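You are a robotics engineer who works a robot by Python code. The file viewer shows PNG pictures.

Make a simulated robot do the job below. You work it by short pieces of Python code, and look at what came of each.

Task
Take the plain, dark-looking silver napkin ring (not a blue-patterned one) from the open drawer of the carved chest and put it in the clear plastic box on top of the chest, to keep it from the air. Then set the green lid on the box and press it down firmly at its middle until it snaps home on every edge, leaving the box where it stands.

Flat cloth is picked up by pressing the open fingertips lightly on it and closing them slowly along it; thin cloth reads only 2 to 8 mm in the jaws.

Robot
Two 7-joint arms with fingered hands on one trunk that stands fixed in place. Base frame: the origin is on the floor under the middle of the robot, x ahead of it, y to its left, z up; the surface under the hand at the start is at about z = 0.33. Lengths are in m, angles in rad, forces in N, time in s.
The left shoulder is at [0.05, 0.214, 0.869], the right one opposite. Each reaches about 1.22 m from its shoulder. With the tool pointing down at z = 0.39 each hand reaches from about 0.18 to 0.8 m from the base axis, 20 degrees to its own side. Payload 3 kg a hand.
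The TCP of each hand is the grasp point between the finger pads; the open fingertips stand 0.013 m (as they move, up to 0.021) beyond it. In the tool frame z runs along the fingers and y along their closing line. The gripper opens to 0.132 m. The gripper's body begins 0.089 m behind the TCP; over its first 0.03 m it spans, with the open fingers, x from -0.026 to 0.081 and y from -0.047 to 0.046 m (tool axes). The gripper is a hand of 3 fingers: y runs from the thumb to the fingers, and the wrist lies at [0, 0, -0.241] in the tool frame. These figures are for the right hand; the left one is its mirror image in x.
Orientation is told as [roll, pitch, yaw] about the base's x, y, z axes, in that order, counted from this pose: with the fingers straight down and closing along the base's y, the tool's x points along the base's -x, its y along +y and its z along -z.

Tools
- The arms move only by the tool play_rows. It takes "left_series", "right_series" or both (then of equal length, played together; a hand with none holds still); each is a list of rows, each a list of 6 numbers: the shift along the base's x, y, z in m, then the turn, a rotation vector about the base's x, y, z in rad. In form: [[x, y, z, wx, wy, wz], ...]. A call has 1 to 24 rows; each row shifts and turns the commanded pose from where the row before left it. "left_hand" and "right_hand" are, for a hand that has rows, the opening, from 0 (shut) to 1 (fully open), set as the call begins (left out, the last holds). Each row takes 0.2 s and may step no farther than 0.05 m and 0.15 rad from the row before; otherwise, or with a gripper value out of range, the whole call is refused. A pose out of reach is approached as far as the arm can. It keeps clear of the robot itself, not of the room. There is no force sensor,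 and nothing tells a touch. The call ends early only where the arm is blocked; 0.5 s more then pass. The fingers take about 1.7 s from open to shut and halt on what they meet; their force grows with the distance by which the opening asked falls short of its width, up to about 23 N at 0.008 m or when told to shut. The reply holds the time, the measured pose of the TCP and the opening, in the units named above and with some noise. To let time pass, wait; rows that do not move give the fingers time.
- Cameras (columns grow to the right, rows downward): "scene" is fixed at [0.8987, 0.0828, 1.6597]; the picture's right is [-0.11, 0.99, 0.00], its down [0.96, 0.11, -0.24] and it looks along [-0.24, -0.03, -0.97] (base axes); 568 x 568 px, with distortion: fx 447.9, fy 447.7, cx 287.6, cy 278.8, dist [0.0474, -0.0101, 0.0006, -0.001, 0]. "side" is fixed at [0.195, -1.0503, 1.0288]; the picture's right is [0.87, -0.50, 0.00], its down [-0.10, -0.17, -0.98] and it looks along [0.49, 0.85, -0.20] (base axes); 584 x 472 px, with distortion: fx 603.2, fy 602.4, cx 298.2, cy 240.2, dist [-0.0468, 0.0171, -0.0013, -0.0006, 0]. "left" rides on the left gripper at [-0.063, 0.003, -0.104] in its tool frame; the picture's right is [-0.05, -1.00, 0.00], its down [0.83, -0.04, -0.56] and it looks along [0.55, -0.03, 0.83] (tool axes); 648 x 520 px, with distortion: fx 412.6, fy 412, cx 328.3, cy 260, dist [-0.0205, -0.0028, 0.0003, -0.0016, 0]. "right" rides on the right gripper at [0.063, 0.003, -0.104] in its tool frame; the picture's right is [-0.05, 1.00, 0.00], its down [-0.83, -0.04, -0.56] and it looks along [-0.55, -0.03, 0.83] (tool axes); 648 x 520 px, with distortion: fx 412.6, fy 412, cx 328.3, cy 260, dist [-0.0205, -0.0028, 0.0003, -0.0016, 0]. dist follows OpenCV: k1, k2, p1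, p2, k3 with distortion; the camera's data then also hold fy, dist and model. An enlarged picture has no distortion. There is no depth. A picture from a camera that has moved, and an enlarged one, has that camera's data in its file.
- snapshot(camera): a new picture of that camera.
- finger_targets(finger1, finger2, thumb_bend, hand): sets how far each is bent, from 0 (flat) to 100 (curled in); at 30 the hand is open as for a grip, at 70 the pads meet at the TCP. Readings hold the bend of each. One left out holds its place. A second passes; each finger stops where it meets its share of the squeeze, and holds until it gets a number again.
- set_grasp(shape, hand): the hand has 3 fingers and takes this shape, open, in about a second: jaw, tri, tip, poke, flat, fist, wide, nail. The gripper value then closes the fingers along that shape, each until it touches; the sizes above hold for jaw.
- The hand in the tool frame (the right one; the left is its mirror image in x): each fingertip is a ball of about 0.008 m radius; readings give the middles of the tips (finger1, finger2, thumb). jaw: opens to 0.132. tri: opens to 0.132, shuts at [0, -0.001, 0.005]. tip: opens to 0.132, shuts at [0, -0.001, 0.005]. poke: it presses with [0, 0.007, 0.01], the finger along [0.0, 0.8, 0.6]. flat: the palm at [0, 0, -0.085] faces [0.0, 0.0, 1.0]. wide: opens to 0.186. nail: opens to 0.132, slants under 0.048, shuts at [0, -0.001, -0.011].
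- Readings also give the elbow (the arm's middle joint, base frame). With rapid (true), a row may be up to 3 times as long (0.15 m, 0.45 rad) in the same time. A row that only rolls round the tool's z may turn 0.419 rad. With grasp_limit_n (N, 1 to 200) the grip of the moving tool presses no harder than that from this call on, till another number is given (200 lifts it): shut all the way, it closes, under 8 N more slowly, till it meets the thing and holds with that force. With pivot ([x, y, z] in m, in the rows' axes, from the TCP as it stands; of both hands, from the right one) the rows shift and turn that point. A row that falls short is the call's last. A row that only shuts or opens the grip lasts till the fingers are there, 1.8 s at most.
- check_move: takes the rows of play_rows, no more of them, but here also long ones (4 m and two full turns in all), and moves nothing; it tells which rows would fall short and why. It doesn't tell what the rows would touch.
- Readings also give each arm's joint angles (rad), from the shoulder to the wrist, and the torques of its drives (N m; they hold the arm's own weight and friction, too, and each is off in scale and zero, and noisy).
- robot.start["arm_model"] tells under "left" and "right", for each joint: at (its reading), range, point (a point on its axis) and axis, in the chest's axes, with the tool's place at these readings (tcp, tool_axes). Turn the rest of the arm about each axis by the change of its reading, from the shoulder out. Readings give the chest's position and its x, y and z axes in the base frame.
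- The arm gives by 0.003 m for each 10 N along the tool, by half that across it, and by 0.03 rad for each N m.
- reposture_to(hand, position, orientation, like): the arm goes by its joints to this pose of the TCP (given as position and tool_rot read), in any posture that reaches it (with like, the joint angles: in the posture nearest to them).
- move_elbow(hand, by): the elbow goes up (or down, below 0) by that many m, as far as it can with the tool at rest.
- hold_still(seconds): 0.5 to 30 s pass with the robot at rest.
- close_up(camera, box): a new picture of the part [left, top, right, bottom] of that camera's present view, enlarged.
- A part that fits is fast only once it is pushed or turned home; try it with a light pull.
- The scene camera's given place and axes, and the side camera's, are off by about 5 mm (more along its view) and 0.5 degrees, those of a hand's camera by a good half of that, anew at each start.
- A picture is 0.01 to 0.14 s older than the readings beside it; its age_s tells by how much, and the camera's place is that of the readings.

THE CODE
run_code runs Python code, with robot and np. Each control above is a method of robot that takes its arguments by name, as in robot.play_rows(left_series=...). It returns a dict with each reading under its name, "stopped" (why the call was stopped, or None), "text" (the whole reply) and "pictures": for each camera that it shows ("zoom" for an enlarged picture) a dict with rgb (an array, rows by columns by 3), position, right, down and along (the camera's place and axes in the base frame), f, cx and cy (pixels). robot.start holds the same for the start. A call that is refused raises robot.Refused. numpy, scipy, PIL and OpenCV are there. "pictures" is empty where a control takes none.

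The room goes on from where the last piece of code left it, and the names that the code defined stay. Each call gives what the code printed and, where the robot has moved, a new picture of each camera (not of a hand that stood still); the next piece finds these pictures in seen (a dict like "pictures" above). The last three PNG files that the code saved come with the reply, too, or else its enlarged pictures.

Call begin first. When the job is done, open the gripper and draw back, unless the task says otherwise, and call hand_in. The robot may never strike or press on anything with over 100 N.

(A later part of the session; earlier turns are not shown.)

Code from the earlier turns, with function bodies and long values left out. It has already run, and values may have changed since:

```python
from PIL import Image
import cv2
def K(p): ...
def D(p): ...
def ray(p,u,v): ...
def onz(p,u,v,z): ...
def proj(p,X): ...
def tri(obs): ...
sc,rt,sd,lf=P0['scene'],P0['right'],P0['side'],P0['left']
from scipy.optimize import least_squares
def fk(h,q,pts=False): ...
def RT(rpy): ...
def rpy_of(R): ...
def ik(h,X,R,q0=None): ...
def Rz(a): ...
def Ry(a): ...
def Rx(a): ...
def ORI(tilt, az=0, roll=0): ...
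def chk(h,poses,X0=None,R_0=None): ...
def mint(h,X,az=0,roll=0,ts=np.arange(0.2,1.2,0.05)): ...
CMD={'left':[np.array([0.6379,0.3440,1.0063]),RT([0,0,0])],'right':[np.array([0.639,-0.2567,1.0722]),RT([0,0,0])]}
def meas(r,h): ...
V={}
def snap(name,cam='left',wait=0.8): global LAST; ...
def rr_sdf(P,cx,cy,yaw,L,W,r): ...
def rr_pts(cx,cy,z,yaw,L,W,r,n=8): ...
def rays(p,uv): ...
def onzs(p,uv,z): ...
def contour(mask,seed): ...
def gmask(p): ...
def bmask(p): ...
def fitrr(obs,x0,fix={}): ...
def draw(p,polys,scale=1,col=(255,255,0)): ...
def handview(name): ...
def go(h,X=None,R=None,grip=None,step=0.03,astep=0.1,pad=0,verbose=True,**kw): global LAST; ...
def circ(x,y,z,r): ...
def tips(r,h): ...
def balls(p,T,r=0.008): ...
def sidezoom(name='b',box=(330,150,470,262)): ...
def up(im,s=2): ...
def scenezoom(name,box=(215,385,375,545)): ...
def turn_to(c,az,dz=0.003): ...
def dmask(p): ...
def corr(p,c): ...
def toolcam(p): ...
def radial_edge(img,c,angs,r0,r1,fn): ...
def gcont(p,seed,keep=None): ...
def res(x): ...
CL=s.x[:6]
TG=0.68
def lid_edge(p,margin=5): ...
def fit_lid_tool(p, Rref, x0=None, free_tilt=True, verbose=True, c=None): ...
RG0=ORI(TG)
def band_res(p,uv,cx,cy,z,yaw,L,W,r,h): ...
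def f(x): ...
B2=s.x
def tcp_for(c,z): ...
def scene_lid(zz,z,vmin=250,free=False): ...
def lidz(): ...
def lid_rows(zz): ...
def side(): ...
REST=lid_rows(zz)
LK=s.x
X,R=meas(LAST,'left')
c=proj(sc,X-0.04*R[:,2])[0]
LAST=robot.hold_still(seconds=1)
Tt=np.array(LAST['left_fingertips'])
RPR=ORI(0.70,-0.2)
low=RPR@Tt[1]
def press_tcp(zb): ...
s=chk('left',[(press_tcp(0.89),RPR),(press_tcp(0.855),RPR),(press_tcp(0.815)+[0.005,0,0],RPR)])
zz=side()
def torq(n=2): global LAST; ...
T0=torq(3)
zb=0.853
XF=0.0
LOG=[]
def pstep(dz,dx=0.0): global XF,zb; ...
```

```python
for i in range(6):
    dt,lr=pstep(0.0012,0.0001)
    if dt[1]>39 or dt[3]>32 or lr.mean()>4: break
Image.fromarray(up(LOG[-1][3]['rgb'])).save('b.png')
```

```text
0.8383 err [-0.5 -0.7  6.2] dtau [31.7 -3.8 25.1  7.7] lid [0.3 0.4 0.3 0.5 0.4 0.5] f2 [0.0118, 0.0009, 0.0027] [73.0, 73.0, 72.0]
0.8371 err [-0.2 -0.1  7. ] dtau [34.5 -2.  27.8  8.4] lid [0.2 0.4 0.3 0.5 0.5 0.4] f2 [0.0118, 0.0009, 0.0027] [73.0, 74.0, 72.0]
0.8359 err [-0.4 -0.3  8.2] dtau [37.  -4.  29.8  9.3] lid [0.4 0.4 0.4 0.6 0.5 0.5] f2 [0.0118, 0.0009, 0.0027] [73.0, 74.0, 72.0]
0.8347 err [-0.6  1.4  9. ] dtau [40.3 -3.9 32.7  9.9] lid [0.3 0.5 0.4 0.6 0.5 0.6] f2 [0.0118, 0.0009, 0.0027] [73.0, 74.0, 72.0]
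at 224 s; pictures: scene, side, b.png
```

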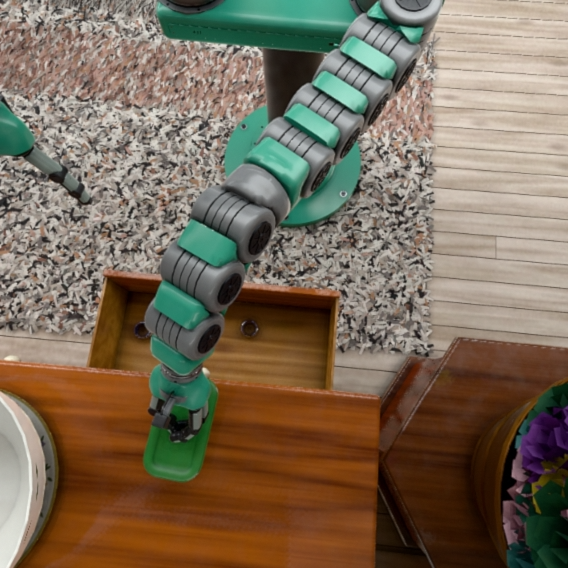

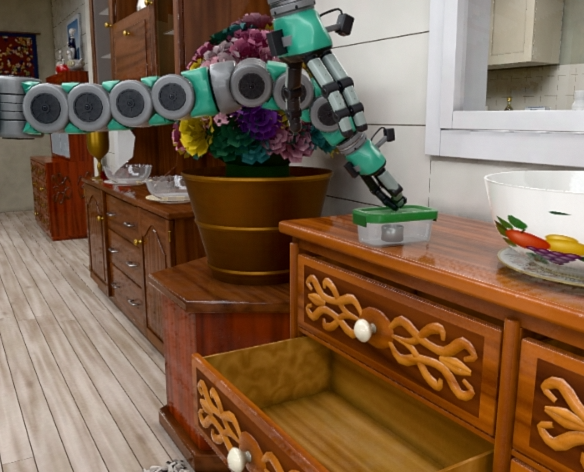

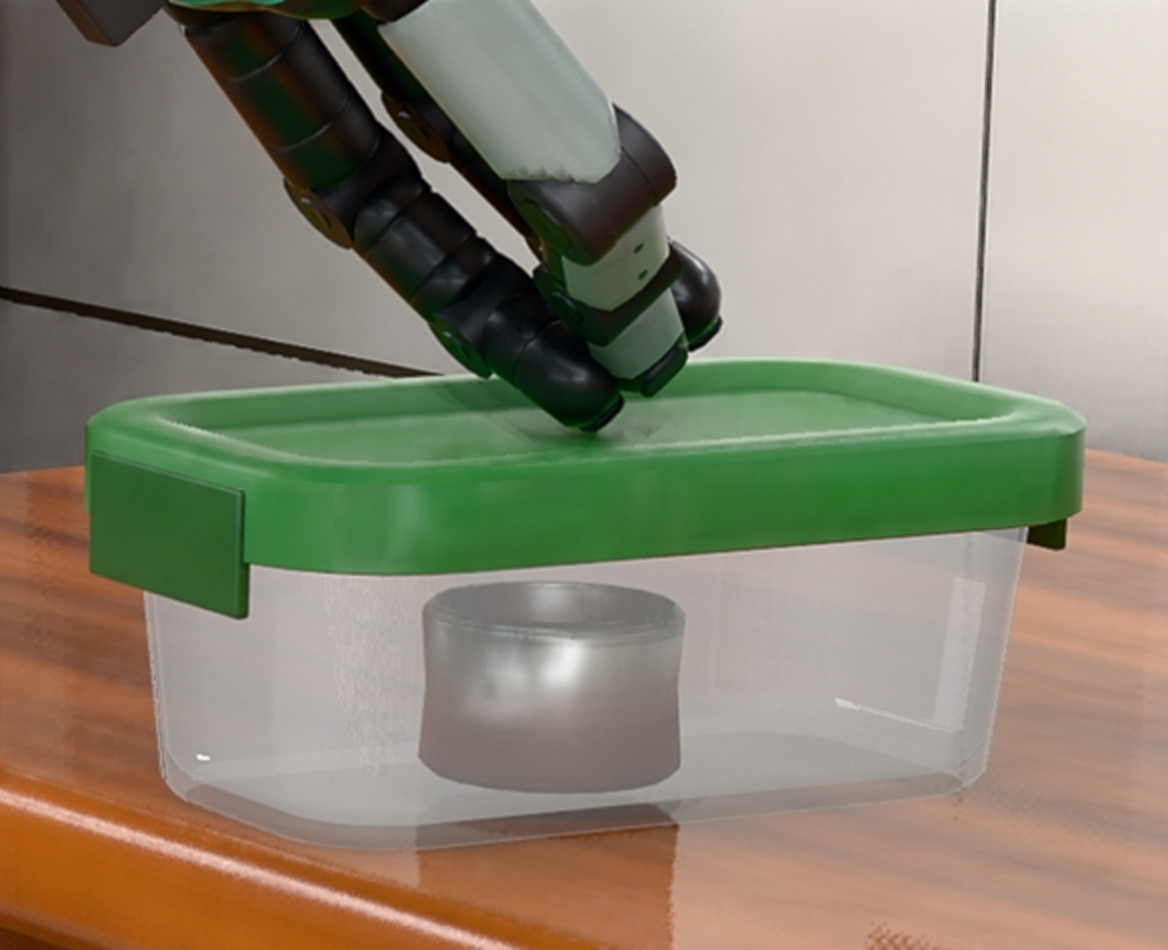

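```python
go('left',press_tcp(0.848),RPR,step=0.002)
go('left',press_tcp(0.885)+[-0.008,0,0],RPR,step=0.008)
LAST=robot.hold_still(seconds=0.5)
zz=side(); V['after']=zz; print(lid_rows(zz)-REST)
AZ=-0.092; Rb=ORI(TG,AZ)
tg=np.r_[LK[:2],0.8452]-Rz(AZ)@np.array([0.012,-0.0015,0.003])
s=chk('left',[(tg+[0,0,0.045],Rb),(tg,Rb)]); print(s); assert 'every' in s
go('left',tg+[0,0,0.045],Rb,grip=0.92,step=0.005,astep=0.02,pad=3)
p=snap('t1'); fit_lid_tool(p,RG0,np.array([0.012,0,-0.04,0,0,0]))
go('left',tg,Rb,step=0.005)
p=snap('t2',wait=0.5); fit_lid_tool(p,RG0); print(np.array(LAST['left_fingertips'])@RG0.T)
```

```text
left at [ 0.9697 -0.0977  0.8664] err [-0.0002 -0.0009  0.0001] rot err [0.0002 0.001  0.001 ] w 0.0
left at [ 0.9616 -0.0983  0.9029] err [-0.0003 -0.0015 -0.0004] rot err [-0.    -0.     0.002] w 0.0
[0.  0.2 0.2 0.4 0.3 0.3]
every row is in reach
left at [ 0.9512 -0.0936  0.8875] err [-0.0014 -0.0007  0.0003] rot err [-0.0027 -0.0038 -0.0009] w 0.1202
lid rel TCP [ 0.0127 -0.0002 -0.0414  0.0016 -0.0023  0.0002] inl 0.99
left at [ 0.9523 -0.0935  0.8426] err [-0.0003 -0.0006  0.0004] rot err [-0.0018 -0.0028  0.0007] w 0.1202
lid rel TCP [ 0.0121 -0.0009  0.0036  0.0061  0.004   0.0013] inl 0.98
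[[ 0.0132  0.068   0.0031]
 [-0.0055  0.0681 -0.0124]
 [ 0.0023 -0.0707 -0.0036]]
at 233 s; pictures: scene, left, side, t1.png, t2.png
```

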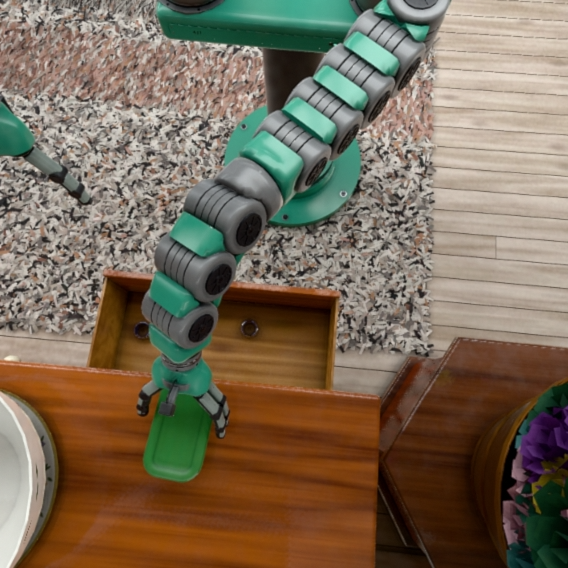

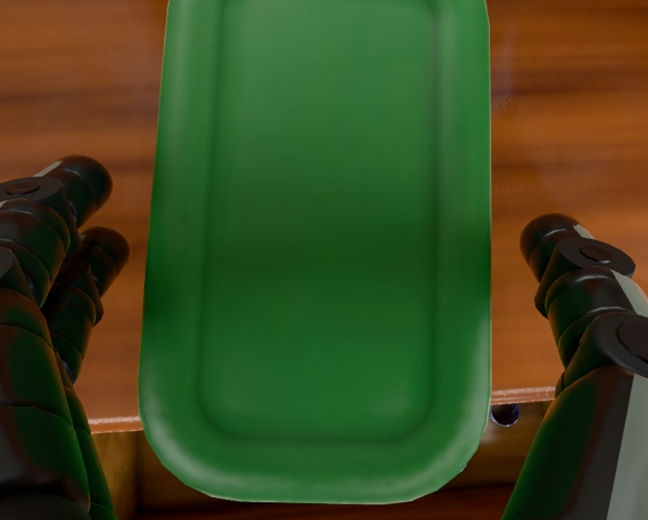

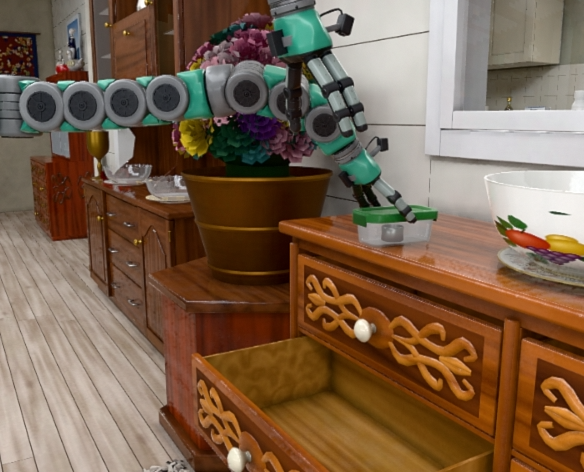

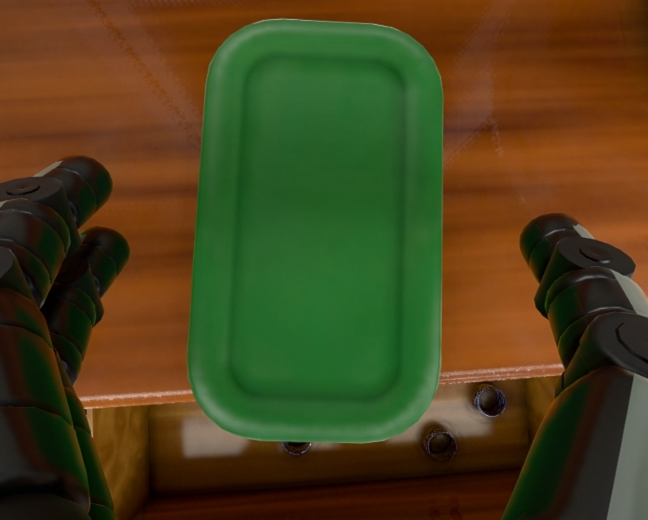

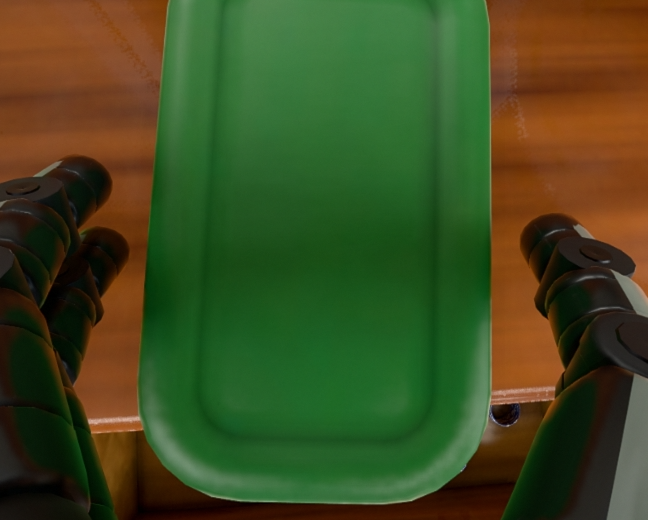

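```python
tg2=tg+0.002*Rb[:,1]
go('left',tg2,step=0.002)
go('left',grip=0.62,grasp_limit_n=9,pad=5)
LAST=robot.hold_still(seconds=0.8)
z0=side(); print(lid_rows(z0)-REST)
go('left',tg2+[0,0,0.004],step=0.001)
LAST=robot.hold_still(seconds=0.8)
z1=side(); print(lid_rows(z1)-REST)
def shift(a,b,box):
    x0,y0,x1,y1=box; A=cv2.cvtColor(a['rgb'],cv2.COLOR_RGB2GRAY); Bq=cv2.cvtColor(b['rgb'],cv2.COLOR_RGB2GRAY)
    m=cv2.matchTemplate(Bq[y0-25:y1+25,x0-25:x1+25],A[y0:y1,x0:x1],cv2.TM_CCOEFF_NORMED); j=np.unravel_index(m.argmax(),m.shape); return j[1]-25,j[0]-25,round(float(m.max()),2)
print('ring shift px',shift(z0,z1,(200,305,350,400)),'box corner',shift(z0,z1,(70,350,130,410)))
Image.fromarray(np.hstack([up(z0['rgb'],1.5),up(z1['rgb'],1.5)])).save('b.png')
```

```text
left at [ 0.9525 -0.0916  0.8415] err [-0.0003 -0.0007 -0.0007] rot err [-0.001  -0.0029  0.0004] w 0.1202
left at [ 0.9527 -0.0915  0.8414] err [-0.0001 -0.0006 -0.0008] rot err [-0.001  -0.0029  0.0004] w 0.092
[-1.2 -1.2 -1.6 -1.3 -0.7 -0.4]
left at [ 0.9529 -0.0935  0.8463] err [ 0.0001 -0.0026  0.0001] rot err [-0.0033 -0.0017 -0.0005] w 0.0919
[-18.7 -19.2 -18.6 -15.3  -9.8  -8.1]
ring shift px (np.int64(1), np.int64(-12), 0.98) box corner (np.int64(0), np.int64(-15), 0.97)
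at 239 s; pictures: scene, left, side, b.png
```

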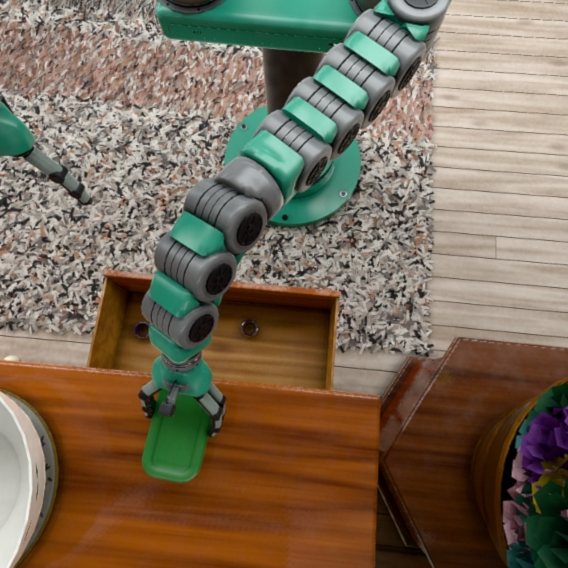

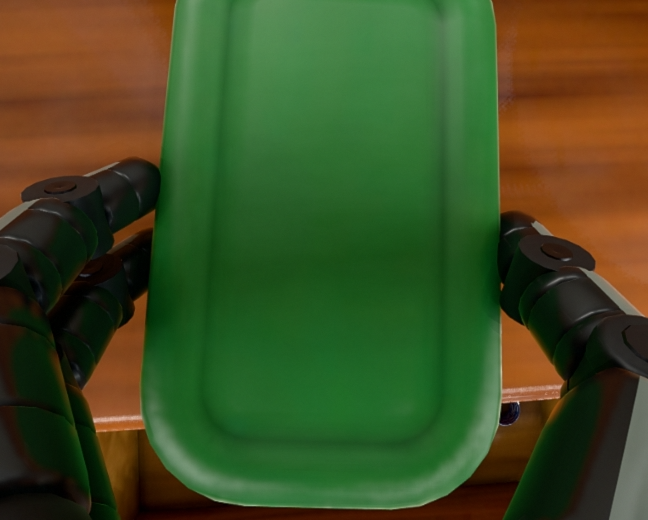

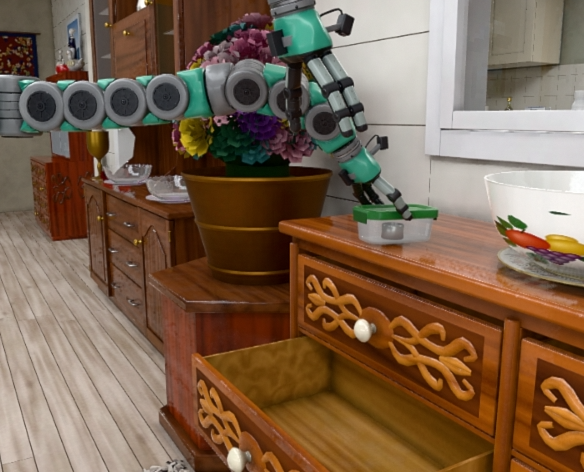

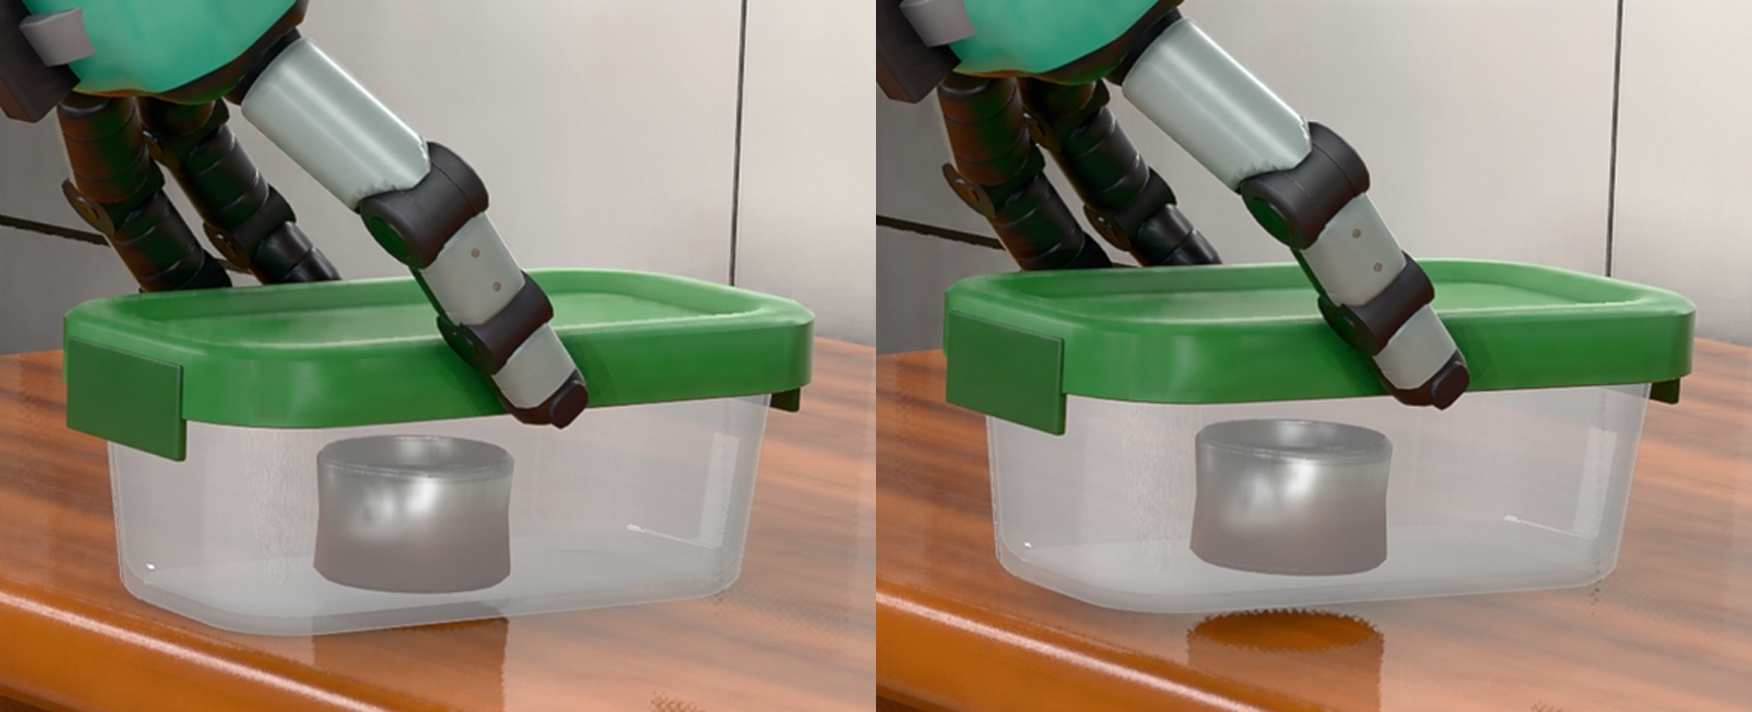

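```python
go('left',tg2+[0,0.0015,-0.0005],step=0.001)
LAST=robot.hold_still(seconds=0.6); print(lid_rows(side())-REST)
go('left',grip=0.92,pad=5)
X=CMD['left'][0]
go('left',X+[-0.005,0,0.035],step=0.005)
go('left',[0.93,-0.06,0.94],ORI(0.8,AZ),grip=1.0,step=0.015,astep=0.04)
snap('e1')
ck=gcont(V['e1'],(380,230)); q=corr(V['e1'],CL)
s=least_squares(lambda x:band_res(q,ck[::2],*x,0.169,0.0972,0.030,0.0165),[0.964,-0.0945,0.846,-0.094],loss='cauchy',f_scale=0.0004); print(s.x,'box at start',B2[:4])
go('left',[0.80,0.08,1.0],ORI(0.55,0),step=0.02,astep=0.04)
go('left',[0.66,0.28,1.01],ORI(0.2,0),step=0.025,astep=0.04)
LAST=robot.hold_still(seconds=1)
zz=side(); print(lid_rows(zz)-REST,shift(V['rest'],zz,(200,305,350,400)))
Image.fromarray(up(zz['rgb'])).save('b.png')
zs=robot.close_up(camera='scene',box=[90,255,390,500])['pictures']['zoom']; Image.fromarray(up(zs['rgb'])).save('a.png')
```

```text
left at [ 0.9535 -0.0911  0.8411] err [ 0.0007 -0.0017 -0.0006] rot err [-0.001  -0.0019  0.0004] w 0.0914
[ 0.   0.1 -0.4 -0.4 -0.3 -0.3]
left at [ 0.9534 -0.0911  0.8414] err [ 0.0006 -0.0017 -0.0003] rot err [-0.001  -0.0029  0.0034] w 0.1203
left at [ 0.9478 -0.0913  0.877 ] err [-0.     -0.0019  0.0003] rot err [-0.001  -0.0029  0.0034] w 0.1203
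left at [ 0.9306 -0.0612  0.9388] err [ 0.0006 -0.0012 -0.0012] rot err [0.003  0.0017 0.0039] w 0.1314
[ 0.9637 -0.0954  0.8453 -0.0873] box at start [ 0.964  -0.0944  0.8378 -0.0937]
left at [0.7995 0.0789 0.9993] err [-0.0005 -0.0011 -0.0007] rot err [-0.0025 -0.003   0.0054] w 0.1314
left at [0.6613 0.2803 1.0099] err [ 0.0013  0.0003 -0.0001] rot err [-0.002   0.005  -0.0014] w 0.1314
[ 0.1  0.1 -0.1 -0.2 -0.2 -0.3] (np.int64(-1), np.int64(0), 1.0)
at 254 s; pictures: scene, left, side, e1.png, b.png, a.png
```

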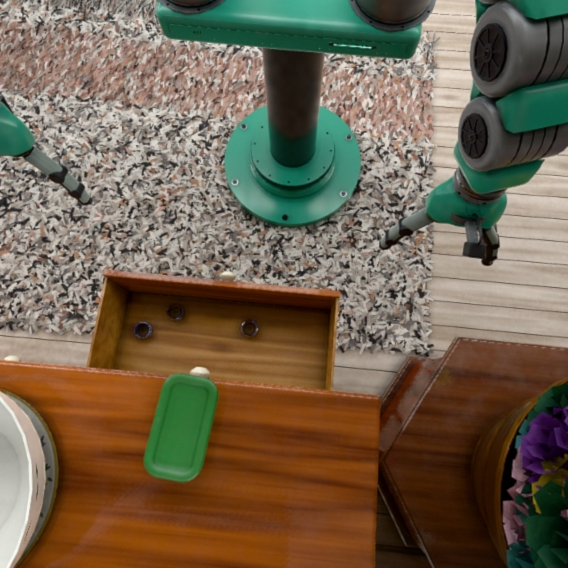

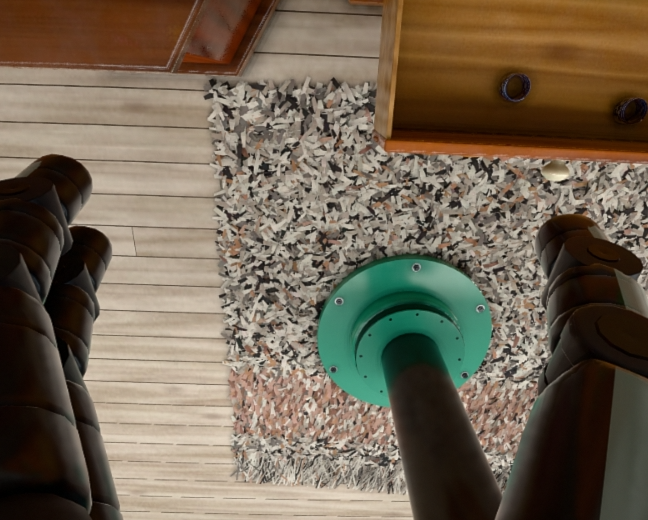

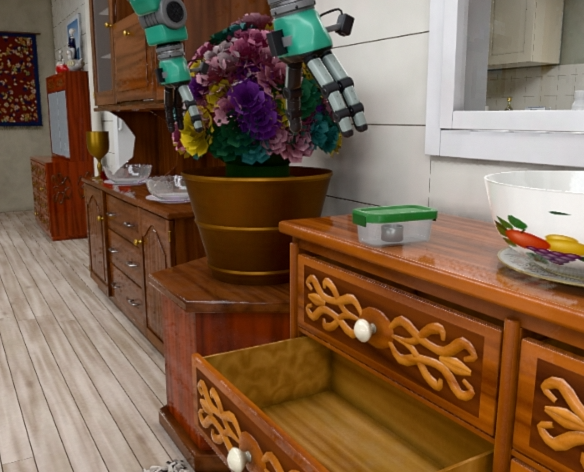

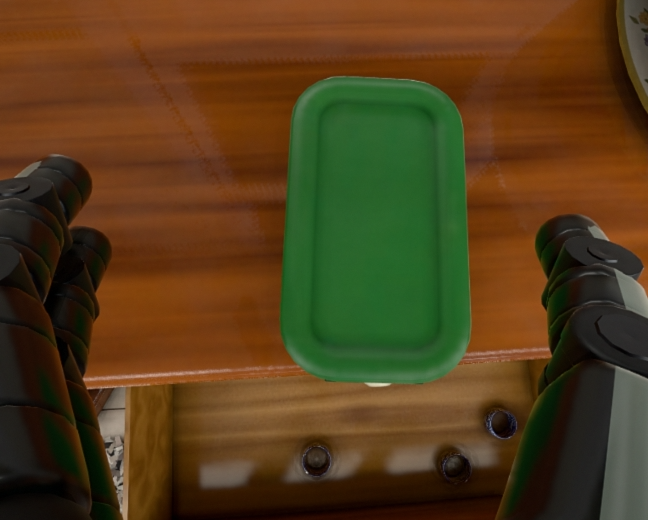

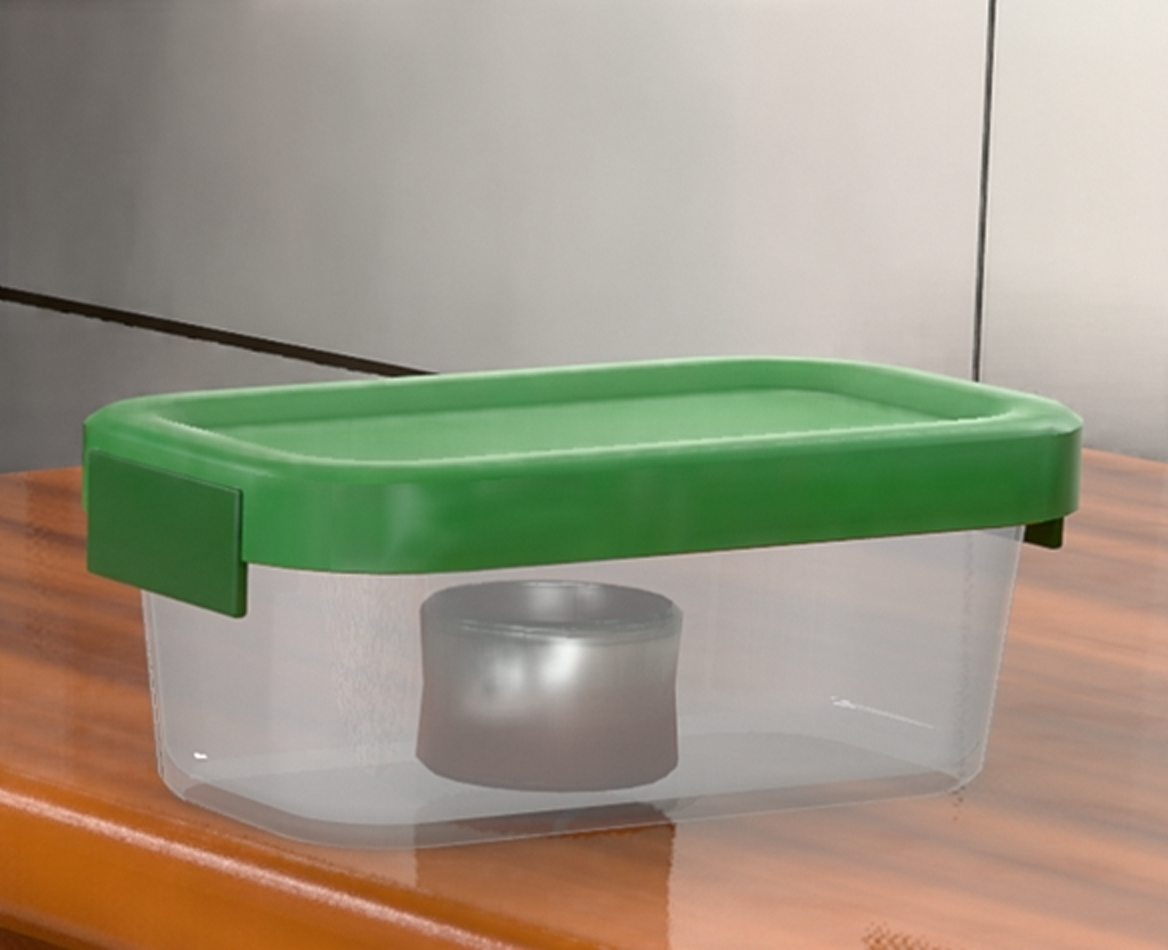

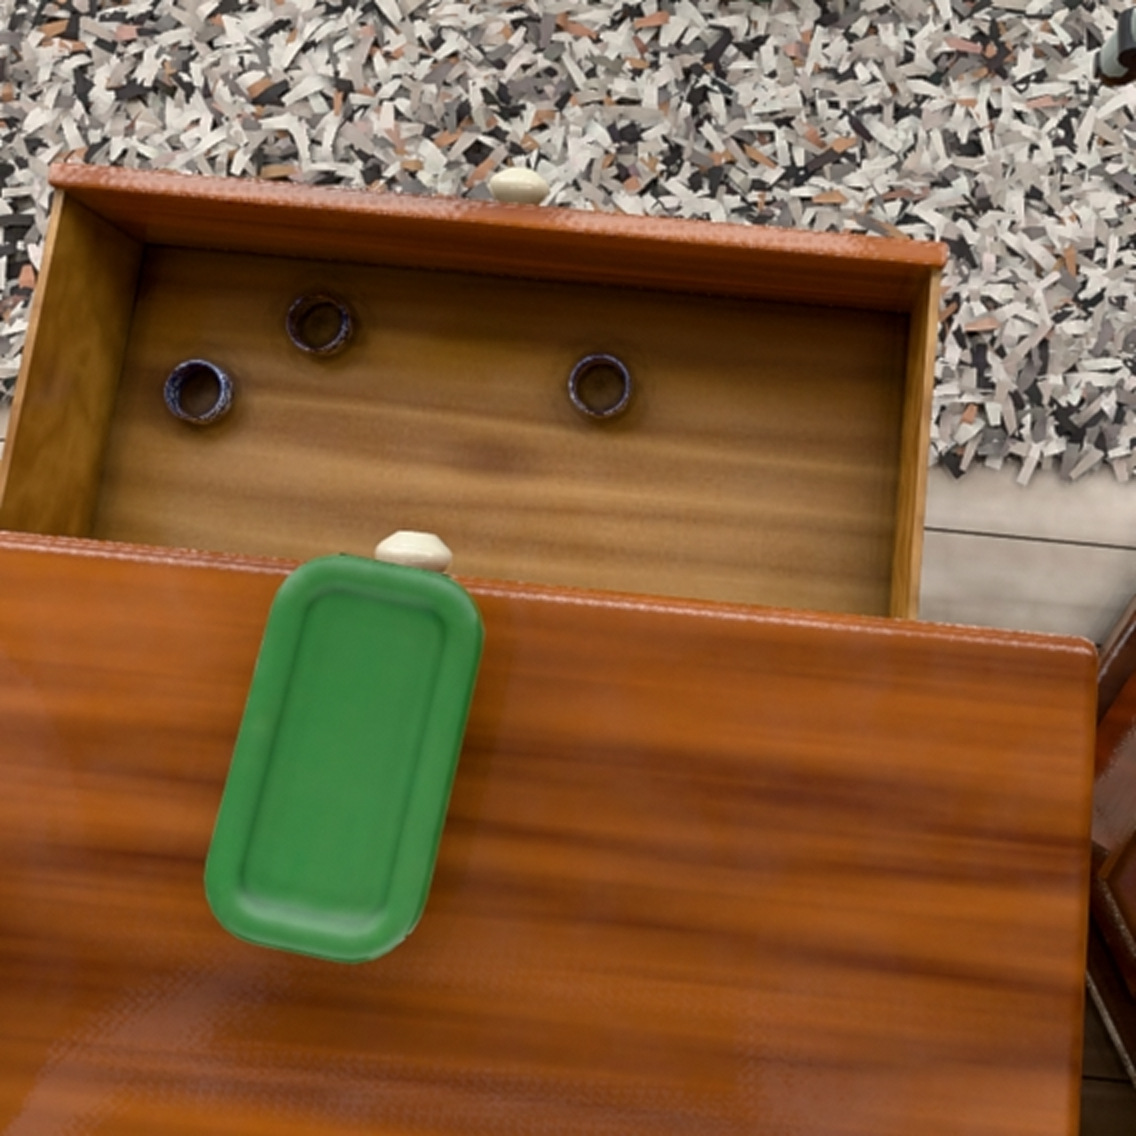

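Request:
hand_in()

```text
Handed in.
```

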